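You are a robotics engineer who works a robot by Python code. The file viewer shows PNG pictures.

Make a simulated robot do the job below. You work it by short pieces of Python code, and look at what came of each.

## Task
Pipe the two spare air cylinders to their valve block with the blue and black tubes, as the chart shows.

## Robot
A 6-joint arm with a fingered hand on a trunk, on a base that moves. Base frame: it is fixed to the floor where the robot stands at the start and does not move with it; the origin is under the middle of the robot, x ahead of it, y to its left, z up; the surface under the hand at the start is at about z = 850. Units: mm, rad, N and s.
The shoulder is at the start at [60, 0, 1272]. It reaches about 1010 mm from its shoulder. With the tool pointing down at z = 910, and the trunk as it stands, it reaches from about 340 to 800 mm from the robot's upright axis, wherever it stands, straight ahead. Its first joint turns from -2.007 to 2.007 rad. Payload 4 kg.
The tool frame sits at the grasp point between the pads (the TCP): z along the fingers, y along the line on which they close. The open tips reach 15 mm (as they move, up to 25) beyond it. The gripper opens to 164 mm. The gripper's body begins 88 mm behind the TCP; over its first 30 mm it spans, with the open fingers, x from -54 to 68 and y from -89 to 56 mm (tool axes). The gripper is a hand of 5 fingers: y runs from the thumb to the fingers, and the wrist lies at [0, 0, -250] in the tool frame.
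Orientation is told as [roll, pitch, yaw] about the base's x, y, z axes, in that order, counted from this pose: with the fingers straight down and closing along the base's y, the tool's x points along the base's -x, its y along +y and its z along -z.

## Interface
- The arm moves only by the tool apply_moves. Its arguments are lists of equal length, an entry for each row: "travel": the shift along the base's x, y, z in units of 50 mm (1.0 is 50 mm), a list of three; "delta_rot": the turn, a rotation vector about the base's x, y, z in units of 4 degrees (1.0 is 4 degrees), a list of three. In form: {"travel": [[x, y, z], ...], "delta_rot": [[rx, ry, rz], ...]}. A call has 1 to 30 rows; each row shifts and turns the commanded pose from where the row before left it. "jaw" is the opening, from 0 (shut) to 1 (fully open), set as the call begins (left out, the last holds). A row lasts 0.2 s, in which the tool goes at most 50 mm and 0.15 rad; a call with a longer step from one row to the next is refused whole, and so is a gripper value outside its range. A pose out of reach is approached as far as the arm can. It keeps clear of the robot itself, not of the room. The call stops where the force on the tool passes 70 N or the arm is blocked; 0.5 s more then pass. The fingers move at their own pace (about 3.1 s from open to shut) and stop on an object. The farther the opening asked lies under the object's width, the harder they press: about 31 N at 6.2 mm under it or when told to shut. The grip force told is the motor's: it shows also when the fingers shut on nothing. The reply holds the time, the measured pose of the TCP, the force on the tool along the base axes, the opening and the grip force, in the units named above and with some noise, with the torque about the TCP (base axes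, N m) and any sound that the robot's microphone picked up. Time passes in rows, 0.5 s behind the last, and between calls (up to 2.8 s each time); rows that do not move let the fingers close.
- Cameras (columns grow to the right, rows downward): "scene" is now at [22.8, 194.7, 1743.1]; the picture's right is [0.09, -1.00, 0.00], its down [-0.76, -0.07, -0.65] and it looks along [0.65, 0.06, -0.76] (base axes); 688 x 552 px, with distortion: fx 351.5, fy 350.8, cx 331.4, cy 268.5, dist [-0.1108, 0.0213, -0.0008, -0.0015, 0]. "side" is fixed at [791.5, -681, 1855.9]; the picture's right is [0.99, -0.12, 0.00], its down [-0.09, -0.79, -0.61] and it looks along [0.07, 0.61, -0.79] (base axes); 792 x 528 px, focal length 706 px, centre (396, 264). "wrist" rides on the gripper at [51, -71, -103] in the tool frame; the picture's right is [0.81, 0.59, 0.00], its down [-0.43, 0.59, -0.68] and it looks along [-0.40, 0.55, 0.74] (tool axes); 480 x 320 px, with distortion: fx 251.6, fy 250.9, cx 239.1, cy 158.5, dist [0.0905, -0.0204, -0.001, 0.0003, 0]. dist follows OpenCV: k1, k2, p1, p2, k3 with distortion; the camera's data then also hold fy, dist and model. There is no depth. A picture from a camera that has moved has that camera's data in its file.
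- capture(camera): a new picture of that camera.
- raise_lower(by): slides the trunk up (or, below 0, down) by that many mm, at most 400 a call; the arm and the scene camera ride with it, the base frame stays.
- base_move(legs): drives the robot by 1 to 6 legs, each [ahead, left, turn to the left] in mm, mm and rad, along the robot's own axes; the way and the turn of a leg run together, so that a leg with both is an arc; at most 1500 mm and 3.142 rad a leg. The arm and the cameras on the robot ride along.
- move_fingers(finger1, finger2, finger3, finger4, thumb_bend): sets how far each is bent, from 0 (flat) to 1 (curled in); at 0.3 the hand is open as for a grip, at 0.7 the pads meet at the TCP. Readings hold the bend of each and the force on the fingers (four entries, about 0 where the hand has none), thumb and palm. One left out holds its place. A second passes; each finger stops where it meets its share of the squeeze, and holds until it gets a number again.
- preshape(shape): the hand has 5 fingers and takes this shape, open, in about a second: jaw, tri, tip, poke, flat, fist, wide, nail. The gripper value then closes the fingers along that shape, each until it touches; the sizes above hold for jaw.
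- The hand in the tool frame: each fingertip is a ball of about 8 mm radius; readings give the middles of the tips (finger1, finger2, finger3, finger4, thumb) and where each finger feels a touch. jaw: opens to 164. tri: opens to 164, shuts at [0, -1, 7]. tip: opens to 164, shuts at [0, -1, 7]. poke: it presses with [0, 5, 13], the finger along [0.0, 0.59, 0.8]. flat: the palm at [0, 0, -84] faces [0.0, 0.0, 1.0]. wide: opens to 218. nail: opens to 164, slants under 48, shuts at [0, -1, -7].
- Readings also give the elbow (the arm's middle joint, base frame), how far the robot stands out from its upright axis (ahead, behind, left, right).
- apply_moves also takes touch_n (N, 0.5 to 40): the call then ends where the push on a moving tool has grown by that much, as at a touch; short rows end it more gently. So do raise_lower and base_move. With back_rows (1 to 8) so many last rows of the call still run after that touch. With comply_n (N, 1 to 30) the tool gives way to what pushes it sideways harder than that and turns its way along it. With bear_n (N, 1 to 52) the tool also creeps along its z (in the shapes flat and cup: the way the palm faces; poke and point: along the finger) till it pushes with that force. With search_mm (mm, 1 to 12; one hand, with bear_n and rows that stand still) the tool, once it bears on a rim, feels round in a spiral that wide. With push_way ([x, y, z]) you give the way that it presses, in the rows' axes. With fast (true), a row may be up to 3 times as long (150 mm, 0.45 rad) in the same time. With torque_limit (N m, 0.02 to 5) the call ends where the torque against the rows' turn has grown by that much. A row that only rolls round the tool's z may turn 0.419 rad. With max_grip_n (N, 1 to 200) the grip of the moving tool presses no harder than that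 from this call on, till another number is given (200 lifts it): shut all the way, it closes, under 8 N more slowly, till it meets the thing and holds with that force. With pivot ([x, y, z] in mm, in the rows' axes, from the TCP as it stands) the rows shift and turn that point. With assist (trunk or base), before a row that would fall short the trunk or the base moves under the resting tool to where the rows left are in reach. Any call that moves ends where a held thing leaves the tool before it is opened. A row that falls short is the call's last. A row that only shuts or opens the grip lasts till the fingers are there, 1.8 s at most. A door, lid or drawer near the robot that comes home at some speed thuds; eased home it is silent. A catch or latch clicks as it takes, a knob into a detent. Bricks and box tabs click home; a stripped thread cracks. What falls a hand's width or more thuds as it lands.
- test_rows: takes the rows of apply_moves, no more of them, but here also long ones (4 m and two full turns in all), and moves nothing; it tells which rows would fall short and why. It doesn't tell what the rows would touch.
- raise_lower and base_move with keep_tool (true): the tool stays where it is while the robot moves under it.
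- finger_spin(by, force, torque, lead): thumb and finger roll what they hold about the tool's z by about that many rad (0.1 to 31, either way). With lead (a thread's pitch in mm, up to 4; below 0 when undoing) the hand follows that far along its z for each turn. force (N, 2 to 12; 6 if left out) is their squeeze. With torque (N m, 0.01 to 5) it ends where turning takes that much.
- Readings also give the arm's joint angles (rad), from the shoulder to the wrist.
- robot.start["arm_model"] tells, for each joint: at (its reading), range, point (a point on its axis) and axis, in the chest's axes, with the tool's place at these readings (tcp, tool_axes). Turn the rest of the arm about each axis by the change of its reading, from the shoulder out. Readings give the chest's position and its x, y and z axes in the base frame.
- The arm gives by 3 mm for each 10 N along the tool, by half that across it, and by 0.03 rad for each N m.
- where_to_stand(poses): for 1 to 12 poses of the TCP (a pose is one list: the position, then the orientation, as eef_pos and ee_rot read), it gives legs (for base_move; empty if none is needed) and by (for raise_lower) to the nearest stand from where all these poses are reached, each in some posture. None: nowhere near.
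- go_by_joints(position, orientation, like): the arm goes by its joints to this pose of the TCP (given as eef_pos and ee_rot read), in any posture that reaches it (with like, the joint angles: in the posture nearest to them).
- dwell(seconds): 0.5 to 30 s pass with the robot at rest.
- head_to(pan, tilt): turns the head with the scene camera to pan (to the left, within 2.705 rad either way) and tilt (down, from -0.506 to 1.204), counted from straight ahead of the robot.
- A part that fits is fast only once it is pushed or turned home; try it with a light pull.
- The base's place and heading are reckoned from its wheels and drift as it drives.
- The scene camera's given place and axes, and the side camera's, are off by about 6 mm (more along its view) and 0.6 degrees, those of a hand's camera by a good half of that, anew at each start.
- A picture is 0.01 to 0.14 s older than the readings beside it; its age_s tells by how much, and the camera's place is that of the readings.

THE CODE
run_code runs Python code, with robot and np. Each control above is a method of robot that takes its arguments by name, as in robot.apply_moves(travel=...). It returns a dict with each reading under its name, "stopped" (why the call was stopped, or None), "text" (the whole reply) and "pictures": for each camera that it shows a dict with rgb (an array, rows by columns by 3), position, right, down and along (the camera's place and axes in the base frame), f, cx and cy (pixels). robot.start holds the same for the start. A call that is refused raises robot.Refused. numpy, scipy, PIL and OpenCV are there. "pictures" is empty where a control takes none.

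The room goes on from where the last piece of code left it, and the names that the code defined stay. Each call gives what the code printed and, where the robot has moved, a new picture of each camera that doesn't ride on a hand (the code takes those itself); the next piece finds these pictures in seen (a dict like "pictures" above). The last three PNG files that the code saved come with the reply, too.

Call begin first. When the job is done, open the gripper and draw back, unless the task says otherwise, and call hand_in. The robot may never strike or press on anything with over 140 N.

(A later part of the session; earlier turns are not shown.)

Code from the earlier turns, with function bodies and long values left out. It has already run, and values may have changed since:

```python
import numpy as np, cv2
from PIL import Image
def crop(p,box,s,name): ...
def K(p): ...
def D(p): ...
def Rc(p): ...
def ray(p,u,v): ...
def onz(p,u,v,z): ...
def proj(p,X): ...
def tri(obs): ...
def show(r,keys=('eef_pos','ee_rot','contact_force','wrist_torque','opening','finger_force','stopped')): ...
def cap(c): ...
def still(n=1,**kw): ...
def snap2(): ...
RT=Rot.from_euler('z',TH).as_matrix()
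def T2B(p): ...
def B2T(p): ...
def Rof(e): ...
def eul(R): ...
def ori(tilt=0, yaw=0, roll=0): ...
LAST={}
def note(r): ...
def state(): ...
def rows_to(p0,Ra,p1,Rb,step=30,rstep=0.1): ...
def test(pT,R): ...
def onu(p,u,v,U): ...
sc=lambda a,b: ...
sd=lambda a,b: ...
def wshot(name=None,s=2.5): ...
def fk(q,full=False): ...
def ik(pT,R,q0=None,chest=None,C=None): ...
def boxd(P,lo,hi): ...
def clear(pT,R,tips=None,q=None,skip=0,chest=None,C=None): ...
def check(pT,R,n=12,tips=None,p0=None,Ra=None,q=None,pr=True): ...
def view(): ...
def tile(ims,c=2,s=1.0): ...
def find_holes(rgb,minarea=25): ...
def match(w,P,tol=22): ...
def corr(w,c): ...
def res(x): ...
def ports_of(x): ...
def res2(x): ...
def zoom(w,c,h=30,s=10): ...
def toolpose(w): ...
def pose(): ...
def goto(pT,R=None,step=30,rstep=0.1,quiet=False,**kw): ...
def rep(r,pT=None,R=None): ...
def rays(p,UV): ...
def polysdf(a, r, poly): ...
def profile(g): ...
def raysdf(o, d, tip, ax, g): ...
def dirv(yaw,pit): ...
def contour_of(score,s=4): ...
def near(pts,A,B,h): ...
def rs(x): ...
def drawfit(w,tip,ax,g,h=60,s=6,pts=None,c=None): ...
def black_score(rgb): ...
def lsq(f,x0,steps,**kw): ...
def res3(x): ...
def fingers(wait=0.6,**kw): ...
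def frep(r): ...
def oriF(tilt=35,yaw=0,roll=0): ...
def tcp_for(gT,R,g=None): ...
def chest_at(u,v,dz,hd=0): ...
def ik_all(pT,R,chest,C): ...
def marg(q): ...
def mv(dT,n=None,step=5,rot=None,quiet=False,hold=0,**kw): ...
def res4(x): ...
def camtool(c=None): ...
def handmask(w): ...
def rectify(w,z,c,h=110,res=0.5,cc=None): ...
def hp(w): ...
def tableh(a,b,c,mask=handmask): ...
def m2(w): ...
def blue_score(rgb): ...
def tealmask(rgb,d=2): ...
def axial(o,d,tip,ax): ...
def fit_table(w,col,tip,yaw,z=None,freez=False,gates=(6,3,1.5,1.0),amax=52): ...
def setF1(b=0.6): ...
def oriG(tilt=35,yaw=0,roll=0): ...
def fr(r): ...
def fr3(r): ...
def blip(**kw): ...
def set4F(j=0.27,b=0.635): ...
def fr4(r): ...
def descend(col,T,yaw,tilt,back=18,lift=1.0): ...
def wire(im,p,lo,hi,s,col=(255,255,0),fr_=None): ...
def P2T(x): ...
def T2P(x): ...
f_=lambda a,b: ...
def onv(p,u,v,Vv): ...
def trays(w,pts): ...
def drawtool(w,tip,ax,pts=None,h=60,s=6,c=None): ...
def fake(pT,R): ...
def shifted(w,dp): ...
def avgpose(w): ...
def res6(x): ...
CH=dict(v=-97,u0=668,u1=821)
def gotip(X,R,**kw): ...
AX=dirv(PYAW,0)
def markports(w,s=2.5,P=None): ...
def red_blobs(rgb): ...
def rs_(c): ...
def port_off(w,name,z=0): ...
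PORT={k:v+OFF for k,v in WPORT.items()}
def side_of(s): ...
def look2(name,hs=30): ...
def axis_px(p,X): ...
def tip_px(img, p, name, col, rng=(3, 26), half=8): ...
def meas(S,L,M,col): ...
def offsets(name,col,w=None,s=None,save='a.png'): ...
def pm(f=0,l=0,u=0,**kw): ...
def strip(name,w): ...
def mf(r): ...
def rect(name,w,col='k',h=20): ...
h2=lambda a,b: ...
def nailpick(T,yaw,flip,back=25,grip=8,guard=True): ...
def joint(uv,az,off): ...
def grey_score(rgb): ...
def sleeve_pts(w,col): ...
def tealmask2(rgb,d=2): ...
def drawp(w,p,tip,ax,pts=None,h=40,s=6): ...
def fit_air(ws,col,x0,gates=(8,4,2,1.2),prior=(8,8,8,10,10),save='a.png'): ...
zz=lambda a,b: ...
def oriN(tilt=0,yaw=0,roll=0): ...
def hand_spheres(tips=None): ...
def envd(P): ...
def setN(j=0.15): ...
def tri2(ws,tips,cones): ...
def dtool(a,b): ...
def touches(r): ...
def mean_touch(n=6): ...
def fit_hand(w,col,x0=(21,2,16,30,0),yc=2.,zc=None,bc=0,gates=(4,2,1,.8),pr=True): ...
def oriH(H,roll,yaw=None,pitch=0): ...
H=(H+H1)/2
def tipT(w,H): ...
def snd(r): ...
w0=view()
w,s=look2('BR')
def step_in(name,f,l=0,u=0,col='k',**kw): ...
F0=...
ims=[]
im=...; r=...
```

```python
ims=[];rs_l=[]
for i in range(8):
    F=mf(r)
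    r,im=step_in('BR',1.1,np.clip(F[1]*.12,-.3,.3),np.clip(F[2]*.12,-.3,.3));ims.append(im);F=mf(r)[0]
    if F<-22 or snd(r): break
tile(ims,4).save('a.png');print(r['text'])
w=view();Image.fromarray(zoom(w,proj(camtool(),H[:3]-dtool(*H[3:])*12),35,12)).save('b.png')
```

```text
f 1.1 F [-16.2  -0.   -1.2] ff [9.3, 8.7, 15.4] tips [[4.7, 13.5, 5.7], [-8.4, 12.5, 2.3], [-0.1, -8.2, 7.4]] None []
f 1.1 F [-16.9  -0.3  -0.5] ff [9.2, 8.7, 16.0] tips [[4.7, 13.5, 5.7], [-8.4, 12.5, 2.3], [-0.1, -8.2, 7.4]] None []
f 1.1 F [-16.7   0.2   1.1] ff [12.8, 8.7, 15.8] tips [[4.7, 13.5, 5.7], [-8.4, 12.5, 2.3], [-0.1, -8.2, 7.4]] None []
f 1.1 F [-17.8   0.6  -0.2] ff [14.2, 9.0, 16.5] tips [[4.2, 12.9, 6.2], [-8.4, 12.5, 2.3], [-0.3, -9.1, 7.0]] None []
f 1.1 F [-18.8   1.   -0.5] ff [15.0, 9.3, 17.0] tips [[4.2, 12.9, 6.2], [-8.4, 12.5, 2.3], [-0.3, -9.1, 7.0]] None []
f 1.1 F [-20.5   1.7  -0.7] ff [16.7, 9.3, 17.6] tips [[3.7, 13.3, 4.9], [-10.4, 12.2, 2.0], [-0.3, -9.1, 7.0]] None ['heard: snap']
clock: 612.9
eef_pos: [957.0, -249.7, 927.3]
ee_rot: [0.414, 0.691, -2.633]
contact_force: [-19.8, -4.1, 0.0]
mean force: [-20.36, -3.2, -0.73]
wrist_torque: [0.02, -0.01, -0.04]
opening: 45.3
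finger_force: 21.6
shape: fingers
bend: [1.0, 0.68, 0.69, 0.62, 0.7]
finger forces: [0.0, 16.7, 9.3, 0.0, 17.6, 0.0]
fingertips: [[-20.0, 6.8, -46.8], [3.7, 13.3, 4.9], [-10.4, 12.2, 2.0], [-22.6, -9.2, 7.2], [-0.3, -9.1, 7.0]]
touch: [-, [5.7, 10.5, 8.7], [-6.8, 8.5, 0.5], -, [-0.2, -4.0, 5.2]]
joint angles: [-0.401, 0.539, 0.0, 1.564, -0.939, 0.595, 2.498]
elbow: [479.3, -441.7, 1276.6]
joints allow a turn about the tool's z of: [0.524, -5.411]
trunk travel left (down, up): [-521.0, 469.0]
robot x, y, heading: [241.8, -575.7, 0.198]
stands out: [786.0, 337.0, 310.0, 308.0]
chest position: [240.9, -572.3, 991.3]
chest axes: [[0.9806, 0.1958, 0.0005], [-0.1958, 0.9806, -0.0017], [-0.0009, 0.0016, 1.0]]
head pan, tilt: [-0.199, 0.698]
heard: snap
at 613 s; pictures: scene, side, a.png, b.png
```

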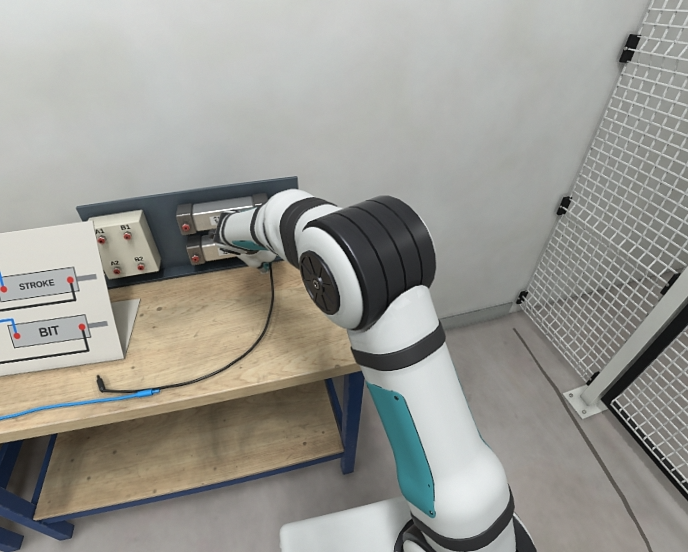

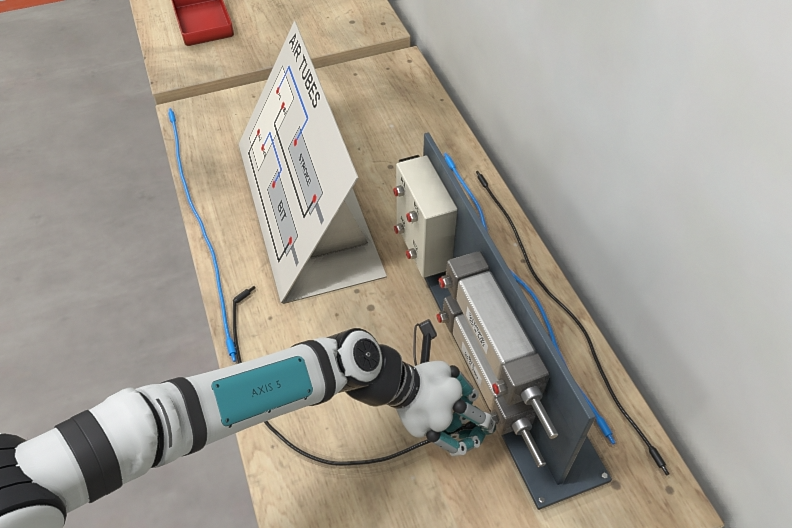

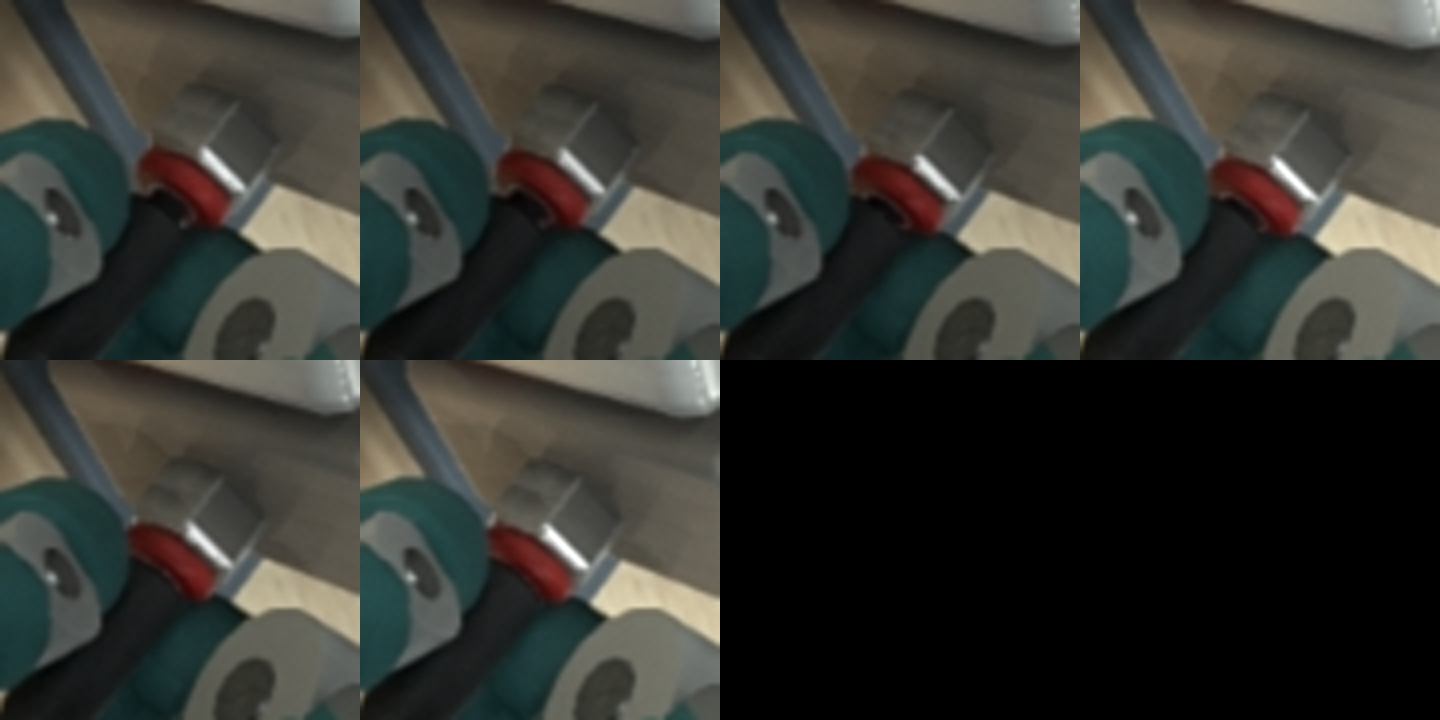

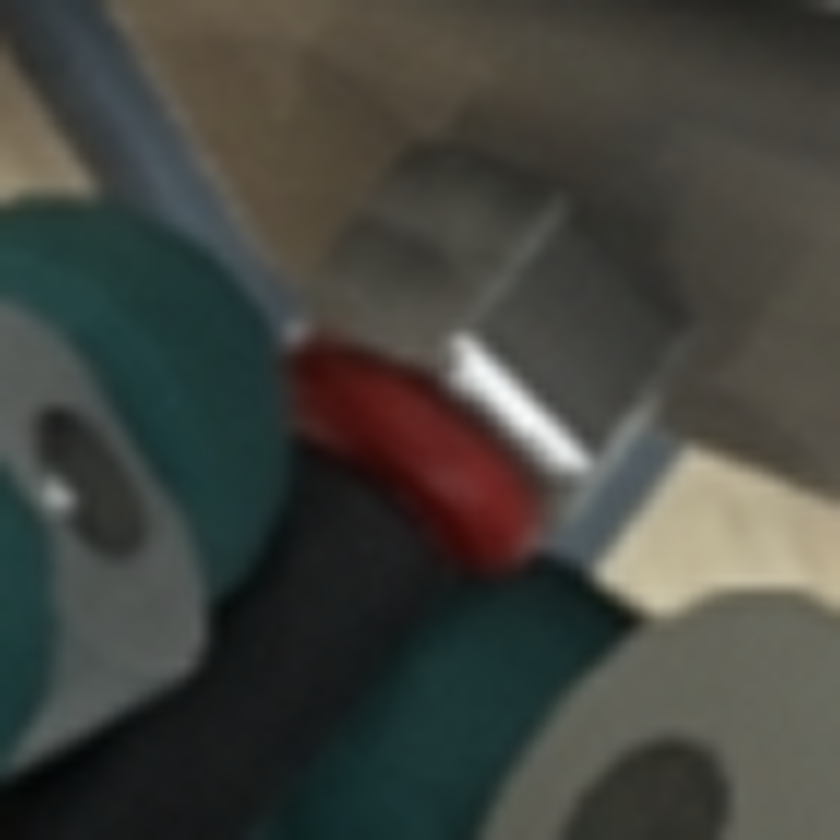

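```python
ims=[]
r,im=step_in('BR',-4);ims.append(im)
for i in range(7):
    r,im=step_in('BR',-1.2);ims.append(im)
    if mf(r)[0]>6: break
tile(ims,4).save('a.png')
```

```text
f -4.0 F [-13.6  -0.1  -0.6] ff [14.7, 9.2, 15.6] tips [[3.9, 12.8, 5.5], [-9.2, 12.1, 1.8], [-0.3, -9.1, 7.0]] None []
f -1.2 F [-10.2   0.4  -0.4] ff [13.9, 8.4, 15.5] tips [[3.9, 12.8, 5.5], [-9.2, 12.1, 1.8], [-0.3, -9.1, 7.0]] None []
f -1.2 F [-7.3  0.3 -2.2] ff [12.8, 8.2, 15.1] tips [[3.9, 12.8, 5.5], [-9.2, 12.1, 1.8], [-0.3, -9.1, 7.0]] None []
f -1.2 F [-4.5  0.2 -0.8] ff [12.8, 7.6, 14.4] tips [[5.0, 13.2, 5.7], [-9.2, 12.1, 1.8], [-0.3, -9.1, 7.0]] None []
f -1.2 F [-1.6 -0.4 -0.9] ff [12.2, 7.5, 13.4] tips [[5.0, 13.2, 5.7], [-8.6, 11.9, 2.5], [-0.3, -9.1, 7.0]] None []
f -1.2 F [-0.5 -0.8 -0. ] ff [12.3, 7.4, 12.8] tips [[5.7, 14.7, 6.1], [-8.6, 11.9, 2.5], [-0.3, -9.1, 7.0]] None []
f -1.2 F [ 2.5 -1.6 -1.7] ff [11.0, 7.5, 12.4] tips [[5.7, 14.7, 6.1], [-8.6, 11.9, 2.5], [-0.3, -9.1, 7.0]] None []
f -1.2 F [ 5.1 -1.3 -0.5] ff [11.0, 7.3, 11.7] tips [[6.2, 13.8, 7.1], [-8.6, 11.9, 2.5], [0.7, -8.4, 7.1]] None []
at 621 s; pictures: scene, side, a.png
```

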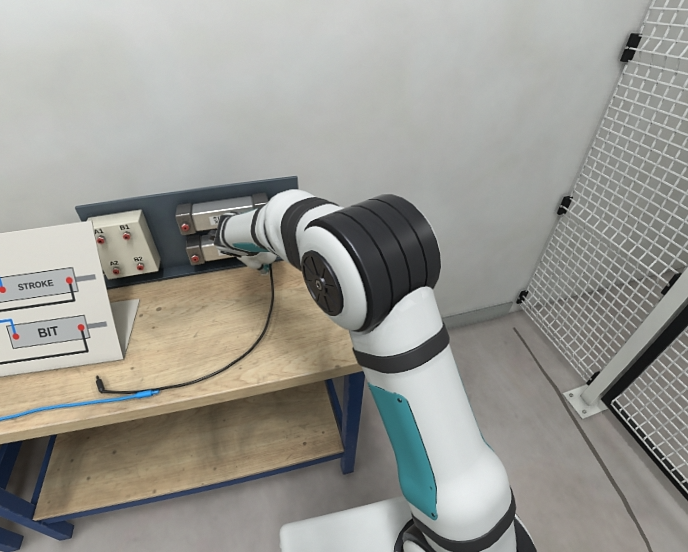

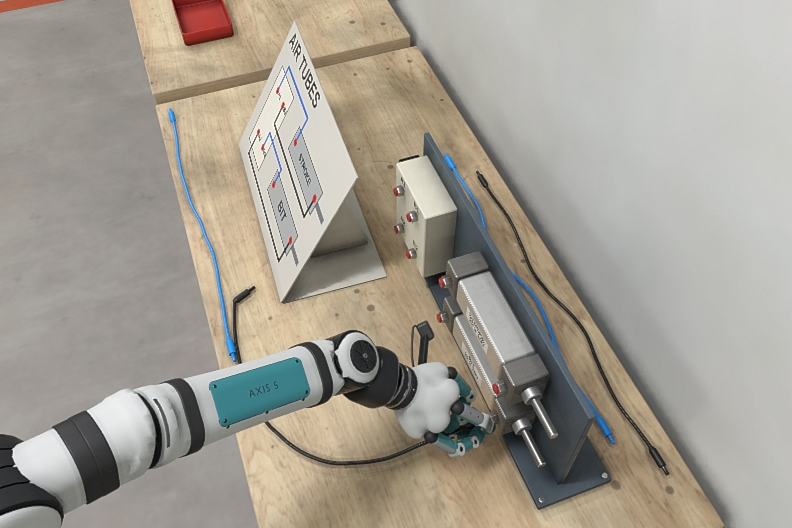

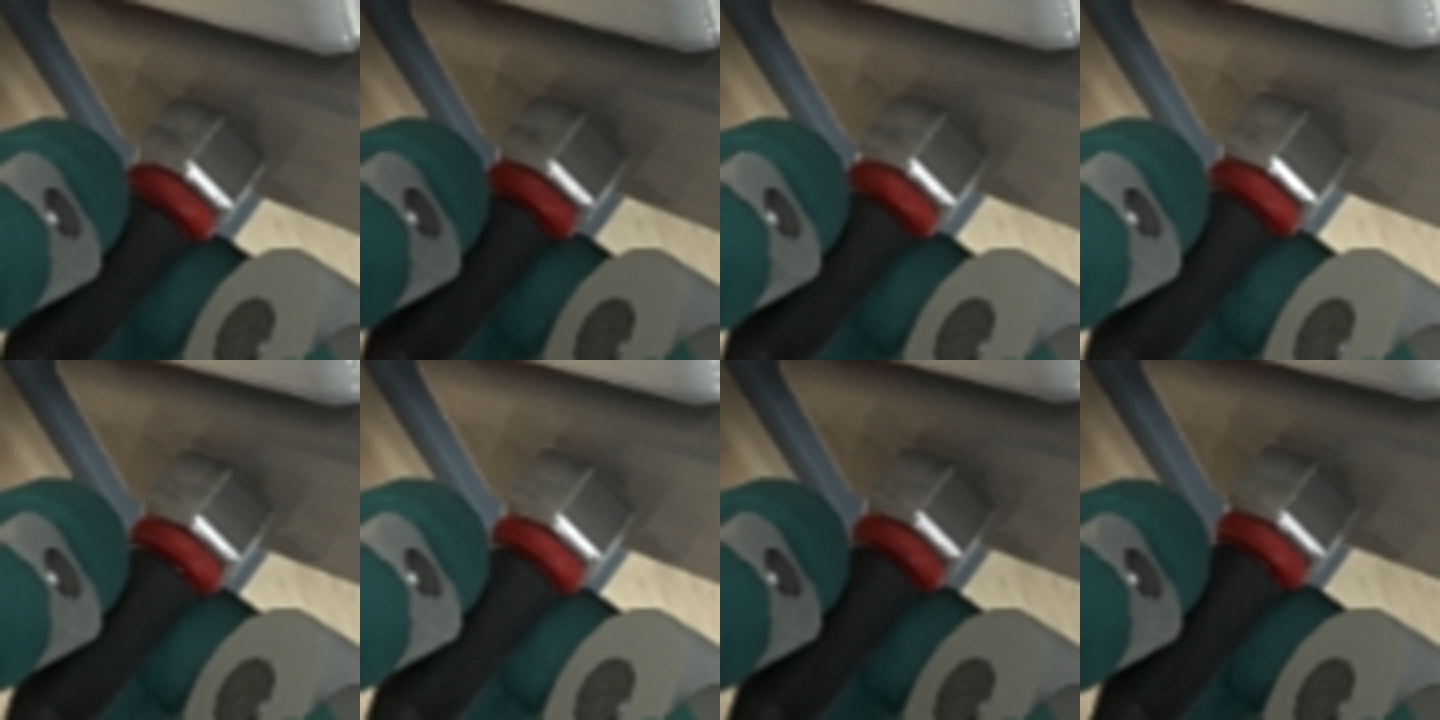

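```python
r=pm(2,quiet=True)
r=fingers(finger2=.62,finger3=.62,thumb_bend=.62,wait=1.0);fr3(r)
p,R=pose();zt=B2T(R[:,2]);print(zt)
r=mv(-zt*25+[0,0,10],step=5,touch_n=4)
r=mv([-40,0,50],step=15,touch_n=5)
w=view();Image.fromarray(markports(w)).save('a.png')
```

```text
open 50.5 grip 0.1 tips [[13.6, 20.1, 7.2], [-13.7, 18.4, 7.7], [-0.5, -24.6, 6.4]] ff [0.0, 0.1, 0.1, 0.1, 0.0, 0.0] F [-0.9  0.6 -0.2] []
[ 0.68 -0.2  -0.7 ]
at [ 869.7 -427.1  956.8] F [0.5 0.7 0.1] q [-0.43  0.45  0.    1.62 -0.92  0.63  2.48] 
at [ 829.6 -429.9 1004.7] F [ 0.   0.5 -0.2] q [-0.45  0.3   0.    1.7  -0.86  0.68  2.43]
at 629 s; pictures: scene, side, a.png
```

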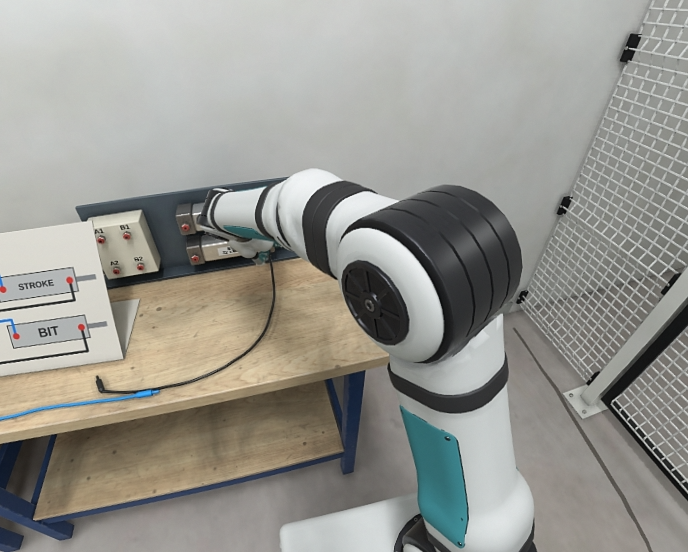

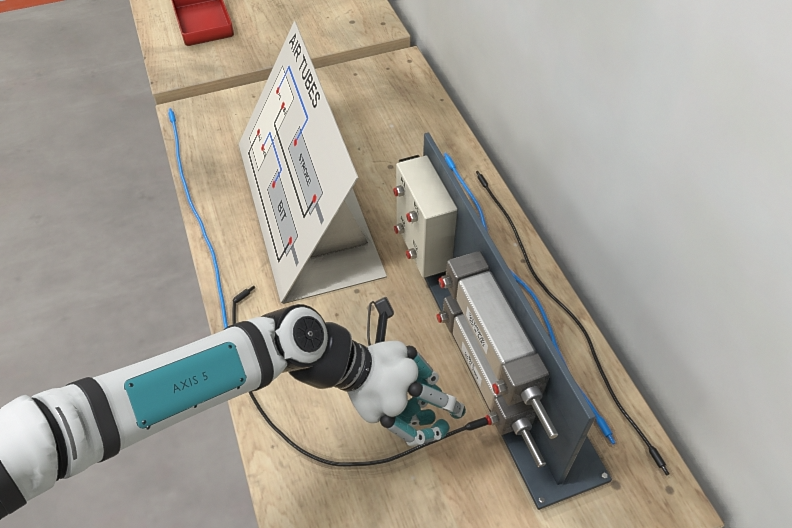

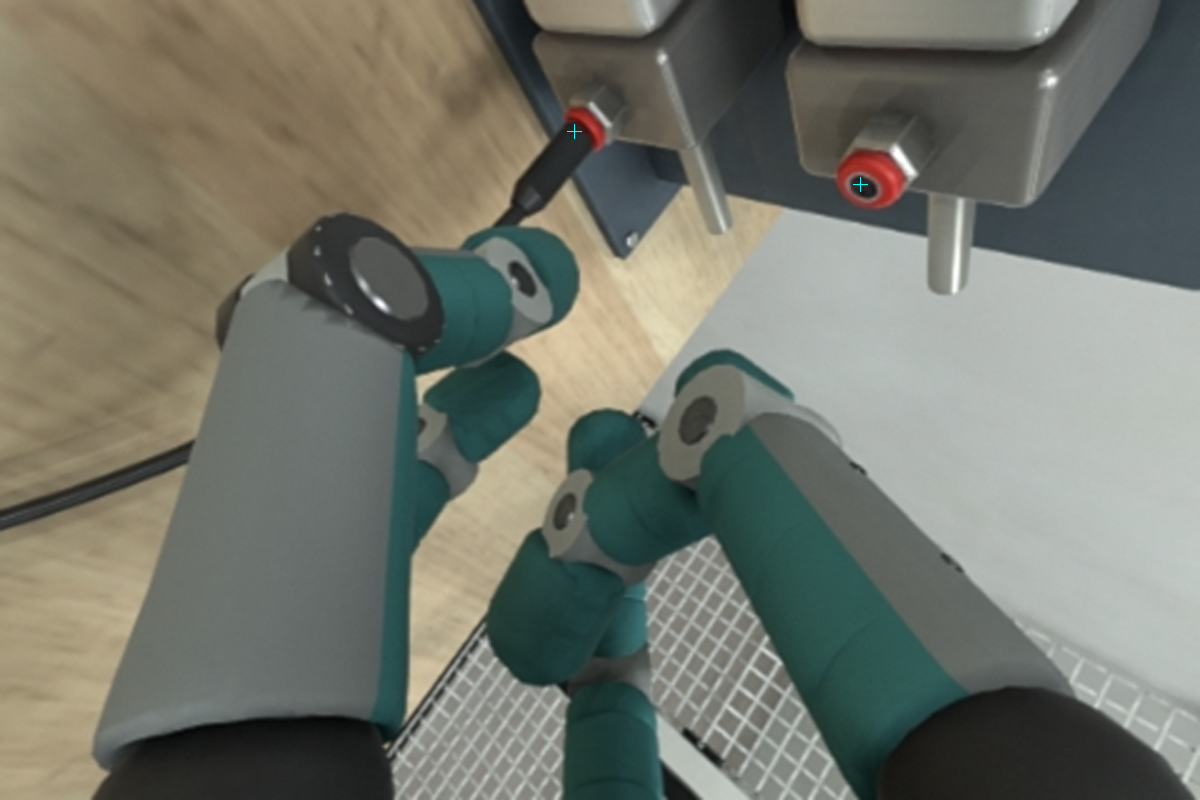

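```python
TG=[[-20,6.8,-46.8],[7.4,13.3,6.8],[-5.9,13.3,2.6],[-21.9,-7,7],[-0.3,-9.4,7]]
def Hof(a,L=27.5): return np.r_[np.array([0,2,4.4])+dtool(a,0)*L,a,0]
for name in('A2','A1','B2','B1'):
    SK=[PORT[name]]
    for a in(30,42,52):
        Hh=Hof(a);row=[]
        for roll in(0,20,35,50,60,70,80,90):
            R=oriH(Hh,roll);m={}
            for f in(-20,17):
                for k,v in clear(tcp_for(PORT[name]+AX*f,R,Hh[:3]),R,TG).items(): m[k]=min(m.get(k,999),v)
            row.append('%d:c%d t%d p%d f%d'%(roll,m['chart'],m['table'],m['panel'],m['fit']))
        print(name,a,' | '.join(row))
print(CH)
```

```text
A2 30 0:c-34 t51 p5 f11 | 20:c-34 t55 p5 f10 | 35:c-12 t51 p5 f0 | 50:c-10 t46 p5 f-4 | 60:c0 t41 p5 f-4 | 70:c10 t35 p5 f0 | 80:c20 t29 p5 f4 | 90:c27 t9 p5 f-1
A2 42 0:c-39 t47 p8 f23 | 20:c-35 t52 p8 f12 | 35:c-18 t47 p8 f5 | 50:c-11 t42 p8 f4 | 60:c-10 t36 p8 f4 | 70:c-5 t31 p8 f7 | 80:c1 t28 p8 f12 | 90:c7 t9 p8 f9
A2 52 0:c-43 t42 p9 f24 | 20:c-41 t48 p9 f15 | 35:c-30 t44 p9 f10 | 50:c-17 t36 p9 f9 | 60:c-14 t32 p9 f10 | 70:c-11 t28 p9 f12 | 80:c-14 t26 p9 f17 | 90:c-11 t9 p9 f18
A1 30 0:c-12 t146 p5 f22 | 20:c-16 t150 p5 f10 | 35:c-13 t146 p5 f0 | 50:c-11 t141 p5 f-4 | 60:c-12 t136 p5 f-4 | 70:c-10 t130 p5 f0 | 80:c-11 t125 p5 f4 | 90:c-12 t104 p5 f-1
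A1 42 0:c-14 t143 p8 f23 | 20:c-11 t147 p8 f12 | 35:c-12 t142 p8 f5 | 50:c-14 t137 p8 f4 | 60:c-12 t131 p8 f4 | 70:c-11 t127 p8 f7 | 80:c-11 t123 p8 f12 | 90:c-11 t104 p8 f9
A1 52 0:c-14 t137 p9 f24 | 20:c-12 t143 p9 f15 | 35:c-14 t139 p9 f10 | 50:c-13 t131 p9 f9 | 60:c-11 t127 p9 f10 | 70:c-12 t124 p9 f12 | 80:c-13 t121 p9 f17 | 90:c-11 t104 p9 f18
B2 30 0:c-25 t51 p5 f11 | 20:c-2 t55 p5 f11 | 35:c20 t51 p5 f25 | 50:c37 t46 p5 f32 | 60:c40 t41 p5 f32 | 70:c42 t35 p5 f25 | 80:c44 t29 p5 f10 | 90:c47 t9 p5 f9
B2 42 0:c-23 t47 p8 f19 | 20:c-18 t52 p8 f24 | 35:c10 t47 p8 f30 | 50:c29 t42 p8 f33 | 60:c34 t36 p8 f33 | 70:c36 t31 p8 f33 | 80:c38 t28 p8 f34 | 90:c39 t9 p8 f33
B2 52 0:c-23 t42 p9 f20 | 20:c-17 t48 p9 f24 | 35:c2 t44 p9 f30 | 50:c17 t36 p9 f30 | 60:c25 t32 p9 f30 | 70:c29 t28 p9 f30 | 80:c31 t26 p9 f30 | 90:c33 t9 p9 f31
B1 30 0:c-12 t146 p5 f18 | 20:c-12 t150 p5 f24 | 35:c1 t146 p5 f30 | 50:c5 t141 p5 f35 | 60:c8 t136 p5 f34 | 70:c10 t130 p5 f26 | 80:c12 t125 p5 f21 | 90:c14 t104 p5 f19
B1 42 0:c-12 t143 p8 f19 | 20:c-9 t147 p8 f24 | 35:c-5 t142 p8 f30 | 50:c-2 t137 p8 f33 | 60:c0 t131 p8 f33 | 70:c1 t127 p8 f33 | 80:c3 t123 p8 f34 | 90:c6 t104 p8 f35
B1 52 0:c-13 t137 p9 f20 | 20:c-9 t143 p9 f24 | 35:c-9 t139 p9 f30 | 50:c-6 t131 p9 f30 | 60:c-8 t127 p9 f30 | 70:c-8 t124 p9 f30 | 80:c-5 t121 p9 f30 | 90:c-2 t104 p9 f31
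{'v': -97, 'u0': 668, 'u1': 821}
at 629 s; pictures: none, as the robot has not moved
```

```python
S=hand_spheres(TG)
def lab_(i):
    if i<75: return 'f%d.%d'%(i//15+1,(i%15)//5)
    if i<75+54: return 'palm'
    return ['w140','w175','w210','w250','cam1','cam2','cam3'][i-129]
def parts(p,R,key='chart',S=S):
    P=np.array(p)+S[:,:3]@(RT.T@R).T;d=envd(P)[key]-S[:,3];o={}
    for i,x in enumerate(d): o[lab_(i)]=min(o.get(lab_(i),999),x)
    return o
for name in('A2','A1','B1'):
    SK=[PORT[name]]
    for a in(20,30,42):
        Hh=Hof(a)
        for roll in(50,70,85,100,115):
            R=oriH(Hh,roll);m={}
            for f in(-8,17):
                for k,v in parts(tcp_for(PORT[name]+AX*f,R,Hh[:3]),R).items(): m[k]=min(m.get(k,999),v)
            c=clear(tcp_for(PORT[name]+AX*17,R,Hh[:3]),R,TG)
            print(name,a,roll,{k:int(v) for k,v in m.items() if v<15},'panel',c['panel'],'fit',c['fit'],'table',c['table'])
s=cap('side');sc0=cap('scene')
Image.fromarray(cv2.resize(s['rgb'][0:340,200:480],None,fx=3,fy=3,interpolation=cv2.INTER_CUBIC)).save('a.png')
```

```text
A2 20 50 {'palm': 9} panel 2 fit -11 table 49
A2 20 70 {} panel -2 fit -5 table 38
A2 20 85 {} panel 2 fit -3 table 28
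A2 20 100 {} panel 2 fit -9 table -33
A2 20 115 {} panel 2 fit -6 table -76
A2 30 50 {'f4.0': 14, 'palm': -3} panel 5 fit -4 table 46
A2 30 70 {} panel 5 fit 0 table 35
A2 30 85 {} panel 5 fit 1 table 27
A2 30 100 {} panel 5 fit -2 table -30
A2 30 115 {} panel 5 fit -1 table -84
A2 42 50 {'f4.0': 10, 'palm': -11, 'w140': 0, 'cam1': 8, 'cam2': -2, 'cam3': 10} panel 8 fit 4 table 42
A2 42 70 {'palm': 0} panel 8 fit 7 table 31
A2 42 85 {'palm': 11} panel 8 fit 10 table 25
A2 42 100 {} panel 8 fit 9 table -24
A2 42 115 {} panel 8 fit 9 table -71
A1 20 50 {'f4.0': -10, 'f4.1': -5, 'f5.0': -9, 'palm': -9} panel 2 fit -11 table 144
A1 20 70 {'f4.0': -8, 'f4.1': -3, 'f5.0': 11} panel 2 fit -5 table 133
A1 20 85 {'f4.0': -1, 'f4.1': 0} panel 2 fit -3 table 123
A1 20 100 {'f4.0': 2, 'f4.1': 2} panel 2 fit -9 table 62
A1 20 115 {'f4.0': 6, 'f4.1': 6} panel 2 fit -6 table 3
A1 30 50 {'f4.0': -12, 'f4.1': -5, 'f5.0': -12, 'f5.1': 14, 'palm': -11, 'w140': 11} panel 5 fit -4 table 141
A1 30 70 {'f4.0': -10, 'f4.1': -4, 'f5.0': 1, 'palm': 2} panel 5 fit 0 table 130
A1 30 85 {'f4.0': -9, 'f4.1': -3, 'f5.0': 12, 'palm': 13} panel 5 fit 1 table 122
A1 30 100 {'f4.0': -4, 'f4.1': -1, 'palm': 12} panel 5 fit -2 table 65
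A1 30 115 {'f4.0': 1, 'f4.1': 1, 'palm': 10} panel 5 fit -1 table 10
A1 42 50 {'f1.0': 10, 'f1.2': 14, 'f3.0': 5, 'f4.0': -11, 'f4.1': -2, 'f5.0': -11, 'f5.1': 10, 'palm': -13, 'w140': 2} panel 8 fit 4 table 137
A1 42 70 {'f3.0': 10, 'f4.0': -10, 'f4.1': -3, 'f5.0': -8, 'f5.1': 11, 'palm': -10} panel 8 fit 7 table 127
A1 42 85 {'f3.0': 13, 'f4.0': -10, 'f4.1': -4, 'f5.0': 0, 'f5.1': 14, 'palm': -6} panel 8 fit 10 table 120
A1 42 100 {'f3.0': 13, 'f4.0': -11, 'f4.1': -3, 'f5.0': 12, 'palm': -7} panel 8 fit 9 table 71
A1 42 115 {'f4.0': -10, 'f4.1': -3, 'palm': -9} panel 8 fit 9 table 24
B1 20 50 {} panel 2 fit 35 table 144
B1 20 70 {} panel 2 fit 10 table 133
B1 20 85 {} panel 2 fit 0 table 123
B1 20 100 {} panel 2 fit 1 table 62
B1 20 115 {} panel -2 fit -6 table 3
B1 30 50 {'f4.0': 8, 'f4.1': 8} panel 5 fit 35 table 141
B1 30 70 {} panel 5 fit 26 table 130
B1 30 85 {} panel 5 fit 19 table 122
B1 30 100 {} panel 5 fit 20 table 65
B1 30 115 {} panel 5 fit 7 table 10
B1 42 50 {'f4.0': 2, 'f4.1': 2, 'f5.0': 13, 'f5.1': 14} panel 8 fit 33 table 137
B1 42 70 {'f4.0': 5, 'f4.1': 5} panel 8 fit 33 table 127
B1 42 85 {'f4.0': 8, 'f4.1': 8} panel 8 fit 34 table 120
B1 42 100 {'f4.0': 13, 'f4.1': 13} panel 8 fit 37 table 71
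B1 42 115 {} panel 8 fit 32 table 24
at 629 s; pictures: a.png
```

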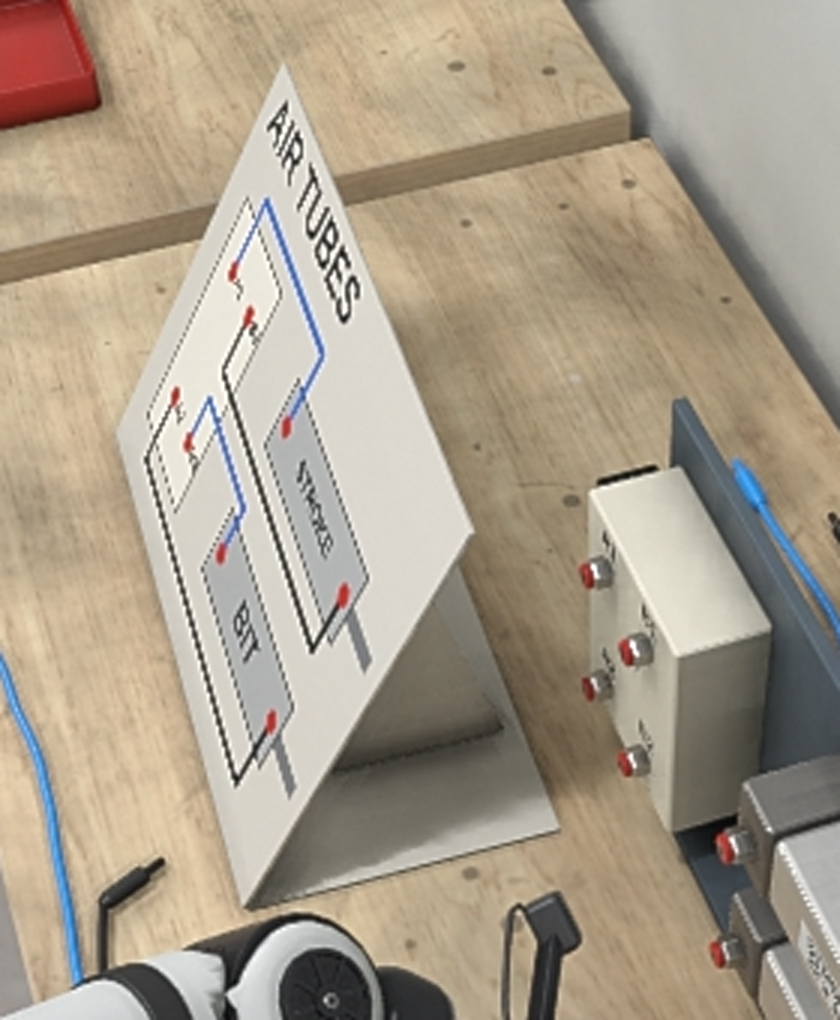

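```python
SK=[np.zeros(3)]
R=oriN(45,0,30);g=np.array([0,-29,-2.])
p1=tcp_for([708,-97-9-25,920],R,g)
m,e,mg,qs=check(p1+[0,-30,60],R);check(p1,R,p0=p1+[0,-30,60],Ra=R,q=qs[-1])
Sx=hand_spheres()
for dv in(0,20,25,30):
    print(dv,{k:int(v) for k,v in parts(p1+[0,dv,0],R,S=Sx).items() if v<20})
for a,roll in((42,80),(30,75),(30,90)):
    Hh=Hof(a);R2=oriH(Hh,roll)
    for n in('A2','A1'):
        print(a,roll,n,[q.round(2) for q in ik_all(tcp_for(PORT[n],R2,Hh[:3]),R2,np.array(LAST['chest position']),np.array(LAST['chest axes']).T)])
```

```text
chk {'table': 79, 'panel': 73, 'fit': 59, 'chart': 56, 'wall': 347} ikerr 0.0 margin -0.77 j6 min|q5| 0.25 qend [-0.77  0.28  0.    1.92 -1.33  0.25  3.77]
  chk {'table': 19, 'panel': 173, 'fit': 165, 'chart': 15, 'wall': 457} ikerr 0.0 margin -1.21 j6 min|q5| 0.25 qend [-0.81  0.42  0.    1.88 -1.73  0.28  4.21]
0 {'f5.1': 15, 'f5.2': 15}
20 {'f4.1': 10, 'f4.2': 9, 'f5.1': -2, 'f5.2': -2}
25 {'f4.1': 6, 'f4.2': 5, 'f5.1': -3, 'f5.2': -6}
30 {'f4.1': 3, 'f4.2': 0, 'f5.1': -3, 'f5.2': -9}
42 80 A2 [array([-0.62,  0.87,  0.  ,  1.4 ,  2.7 ,  0.62,  0.22]), array([-0.62,  0.87,  0.  ,  1.4 , -0.44, -0.62, -2.92])]
42 80 A1 [array([-0.62,  0.72,  0.  ,  1.39,  2.58,  0.48,  0.36]), array([-0.62,  0.72,  0.  ,  1.39, -0.57, -0.48, -2.78])]
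30 75 A2 [array([-0.55,  0.89,  0.  ,  1.29,  2.13,  0.61,  0.66]), array([-0.55,  0.89,  0.  ,  1.29, -1.01, -0.61, -2.48])]
30 75 A1 [array([-0.55,  0.76,  0.  ,  1.27,  1.91,  0.54,  0.92]), array([-0.55,  0.76,  0.  ,  1.27, -1.23, -0.54, -2.22])]
30 90 A2 [array([-0.54,  0.98,  0.  ,  1.3 ,  2.38,  0.86,  0.55]), array([-0.54,  0.98,  0.  ,  1.3 , -0.76, -0.86, -2.59])]
30 90 A1 [array([-0.54,  0.82,  0.  ,  1.31,  2.29,  0.77,  0.69]), array([-0.54,  0.82,  0.  ,  1.31, -0.85, -0.77, -2.45])]
at 629 s; pictures: none, as the robot has not moved
```

```python
def chkpath(W,tips=None,p0=None,Ra=None,q=None):
    ok=True
    for p,R in W:
        m,e,mg,qs=check(p,R,tips=tips,p0=p0,Ra=Ra,q=q);p0,Ra,q=np.array(p,float),R,qs[-1];ok&=(e<1 and mg>0.02)
    return ok
R=oriN(35,0,35);p1=tcp_for([708,-97-9-25,925],R,g)
W=[([760,-380,1020],oriN(10,0,0)),([720,-230,1000],oriN(10,0,40)),(p1+[0,-20,20],R),(p1,R)]
print(chkpath(W))
for dv in(0,20,25,30):
    print(dv,{k:int(v) for k,v in parts(p1+[0,dv,0],R,S=Sx).items() if v<20})
```

```text
chk {'table': 124, 'panel': 69, 'fit': 55, 'chart': 194, 'wall': 343} ikerr 0.0 margin 0.18 j5 min|q5| 0.72 qend [-0.41  0.41  0.    1.35 -0.07  1.23  2.  ]
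  chk {'table': 121, 'panel': 125, 'fit': 115, 'chart': 105, 'wall': 383} ikerr 0.0 margin 0.22 j5 min|q5| 0.82 qend [-0.42  0.34  0.    1.64  0.76  0.82  1.62]
  chk {'table': 43, 'panel': 158, 'fit': 146, 'chart': 40, 'wall': 425} ikerr 0.0 margin 0.44 j6 min|q5| 0.07 qend [-0.7   0.34  0.    1.89 -0.1   0.07  2.56]
  chk {'table': 23, 'panel': 172, 'fit': 163, 'chart': 17, 'wall': 457} ikerr 0.0 margin -0.06 j6 min|q5| 0.05 qend [-0.73  0.4   0.    1.86 -0.58  0.05  3.06]
False
0 {'f5.1': 17, 'f5.2': 17}
20 {'f4.1': 16, 'f4.2': 10, 'f5.1': 0, 'f5.2': 0}
25 {'f4.1': 12, 'f4.2': 5, 'f5.1': -1, 'f5.2': -4}
30 {'f4.1': 10, 'f4.2': 0, 'f5.1': -1, 'f5.2': -8}
at 629 s; pictures: none, as the robot has not moved
```

```python
R=oriN(10,0,40);p1=tcp_for([708,-97-9-25,920],R,g)
W=[([760,-380,1020],oriN(10,0,0)),([720,-230,1000],oriN(10,0,40)),(p1+[0,-20,20],R),(p1,R)]
ok=chkpath(W);print(ok)
for dv in(0,20,25,30):
    print(dv,{k:int(v) for k,v in parts(p1+[0,dv,0],R,S=Sx).items() if v<20})
if ok:
    for p,R_ in W: r=goto(p,R_,step=25)
    w=view();Image.fromarray(markports(w)).save('a.png')
```

```text
chk {'table': 124, 'panel': 69, 'fit': 55, 'chart': 194, 'wall': 343} ikerr 0.0 margin 0.18 j5 min|q5| 0.72 qend [-0.41  0.41  0.    1.35 -0.07  1.23  2.  ]
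  chk {'table': 121, 'panel': 125, 'fit': 115, 'chart': 105, 'wall': 383} ikerr 0.0 margin 0.22 j5 min|q5| 0.82 qend [-0.42  0.34  0.    1.64  0.76  0.82  1.62]
  chk {'table': 41, 'panel': 152, 'fit': 142, 'chart': 40, 'wall': 421} ikerr 0.0 margin 0.61 j5 min|q5| 0.65 qend [-0.53  0.47  0.    1.66  0.87  0.65  1.55]
  chk {'table': 21, 'panel': 148, 'fit': 139, 'chart': 18, 'wall': 431} ikerr 0.0 margin 0.77 j5 min|q5| 0.61 qend [-0.56  0.52  0.    1.64  0.89  0.61  1.54]
True
0 {'f5.1': 17, 'f5.2': 17}
20 {'f4.2': 14, 'f5.1': -1, 'f5.2': -1}
25 {'f4.2': 9, 'f5.0': 17, 'f5.1': -4, 'f5.2': -5}
30 {'f4.2': 4, 'f5.0': 16, 'f5.1': -4, 'f5.2': -9}
at [ 757.2 -378.4 1021.4] F [-0.2 -0.3 -0.1] err [-2.8  1.6  1.4] rot 0.36deg q [-0.41  0.4   0.    1.35 -0.08  1.24  2.  ] 
at [ 723.8 -228.1  999.4] F [ 0.2 -0.1  0.5] err [ 3.8  1.9 -0.6] rot 0.24deg q [-0.42  0.34  0.    1.63  0.77  0.82  1.61] 
at [ 707.5 -174.1  920.6] F [ 0.4 -0.5  0.6] err [-0.9 -2.1  0.8] rot 0.25deg q [-0.53  0.45  0.    1.69  0.88  0.64  1.53] 
at [ 707.4 -151.2  900.1] F [ 0.5 -0.1 -0.2] err [-1.   0.7  0.3] rot 0.37deg q [-0.56  0.51  0.    1.65  0.9   0.61  1.54]
at 636 s; pictures: scene, side, a.png
```

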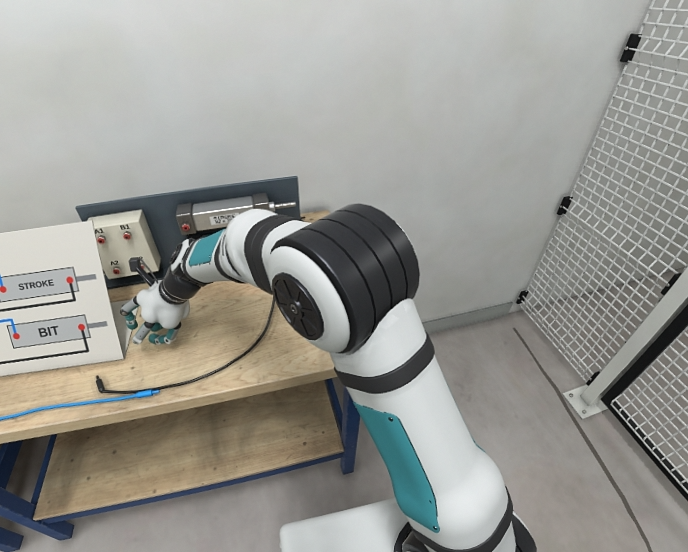

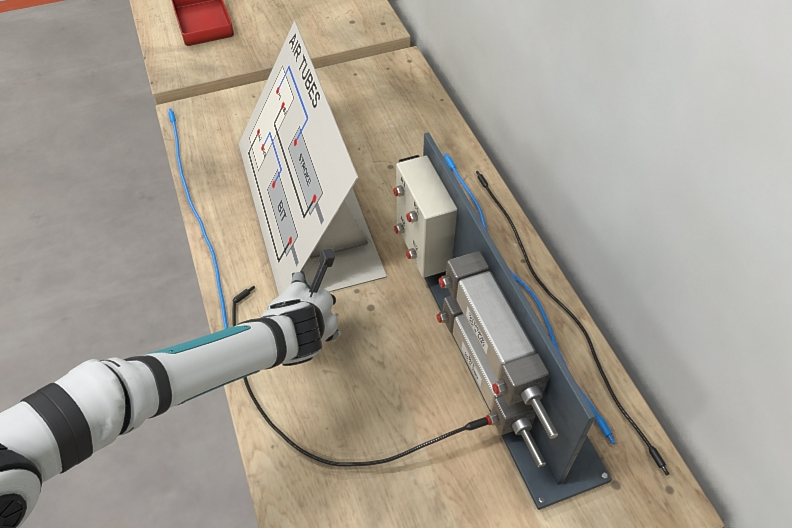

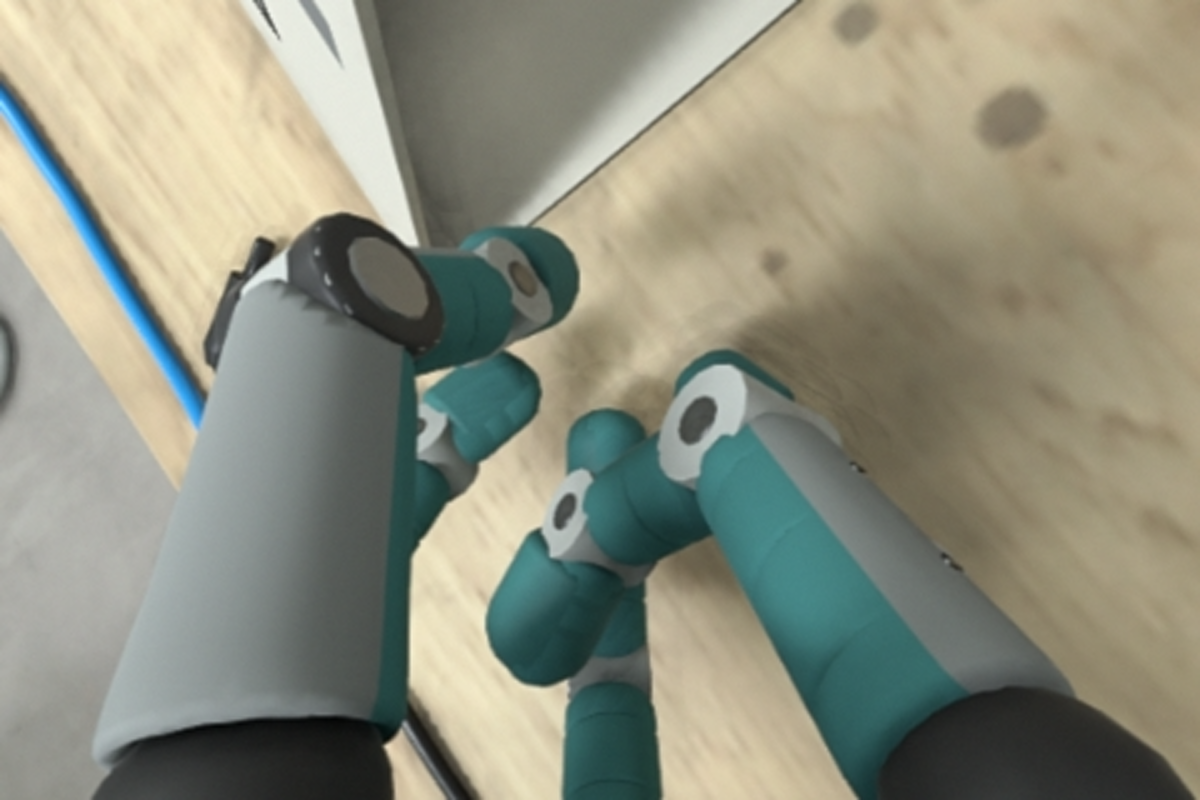

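```python
s0=cap('side')
r=mv([0,26,0],step=1,touch_n=1.5);print(r['stopped'],r['finger forces'],touches(r))
if r['stopped']:
    for i in range(5):
        r=mv([0,1.2,0],hold=3,quiet=True);F=B2T(r['mean force']);print(B2T(r['eef_pos']).round(1),F.round(1),r['finger forces'],r['fingertips'][4])
        if np.linalg.norm(F)>6: break
s1=cap('side');w=view()
Image.fromarray(markports(w)).save('a.png')
tile([s0['rgb'][0:340,200:480],s1['rgb'][0:340,200:480]],2,2.5).save('b.png')
```

```text
at [ 709.  -122.9  898.2] F [ 0.4 -0.2  0.2] q [-0.6   0.56  0.    1.58  0.86  0.6   1.6 ] 
None [0.1, 0.0, 0.1, 0.0, 0.0, 0.0] [None, None, None, None, None]
at 642 s; pictures: scene, side, a.png, b.png
```

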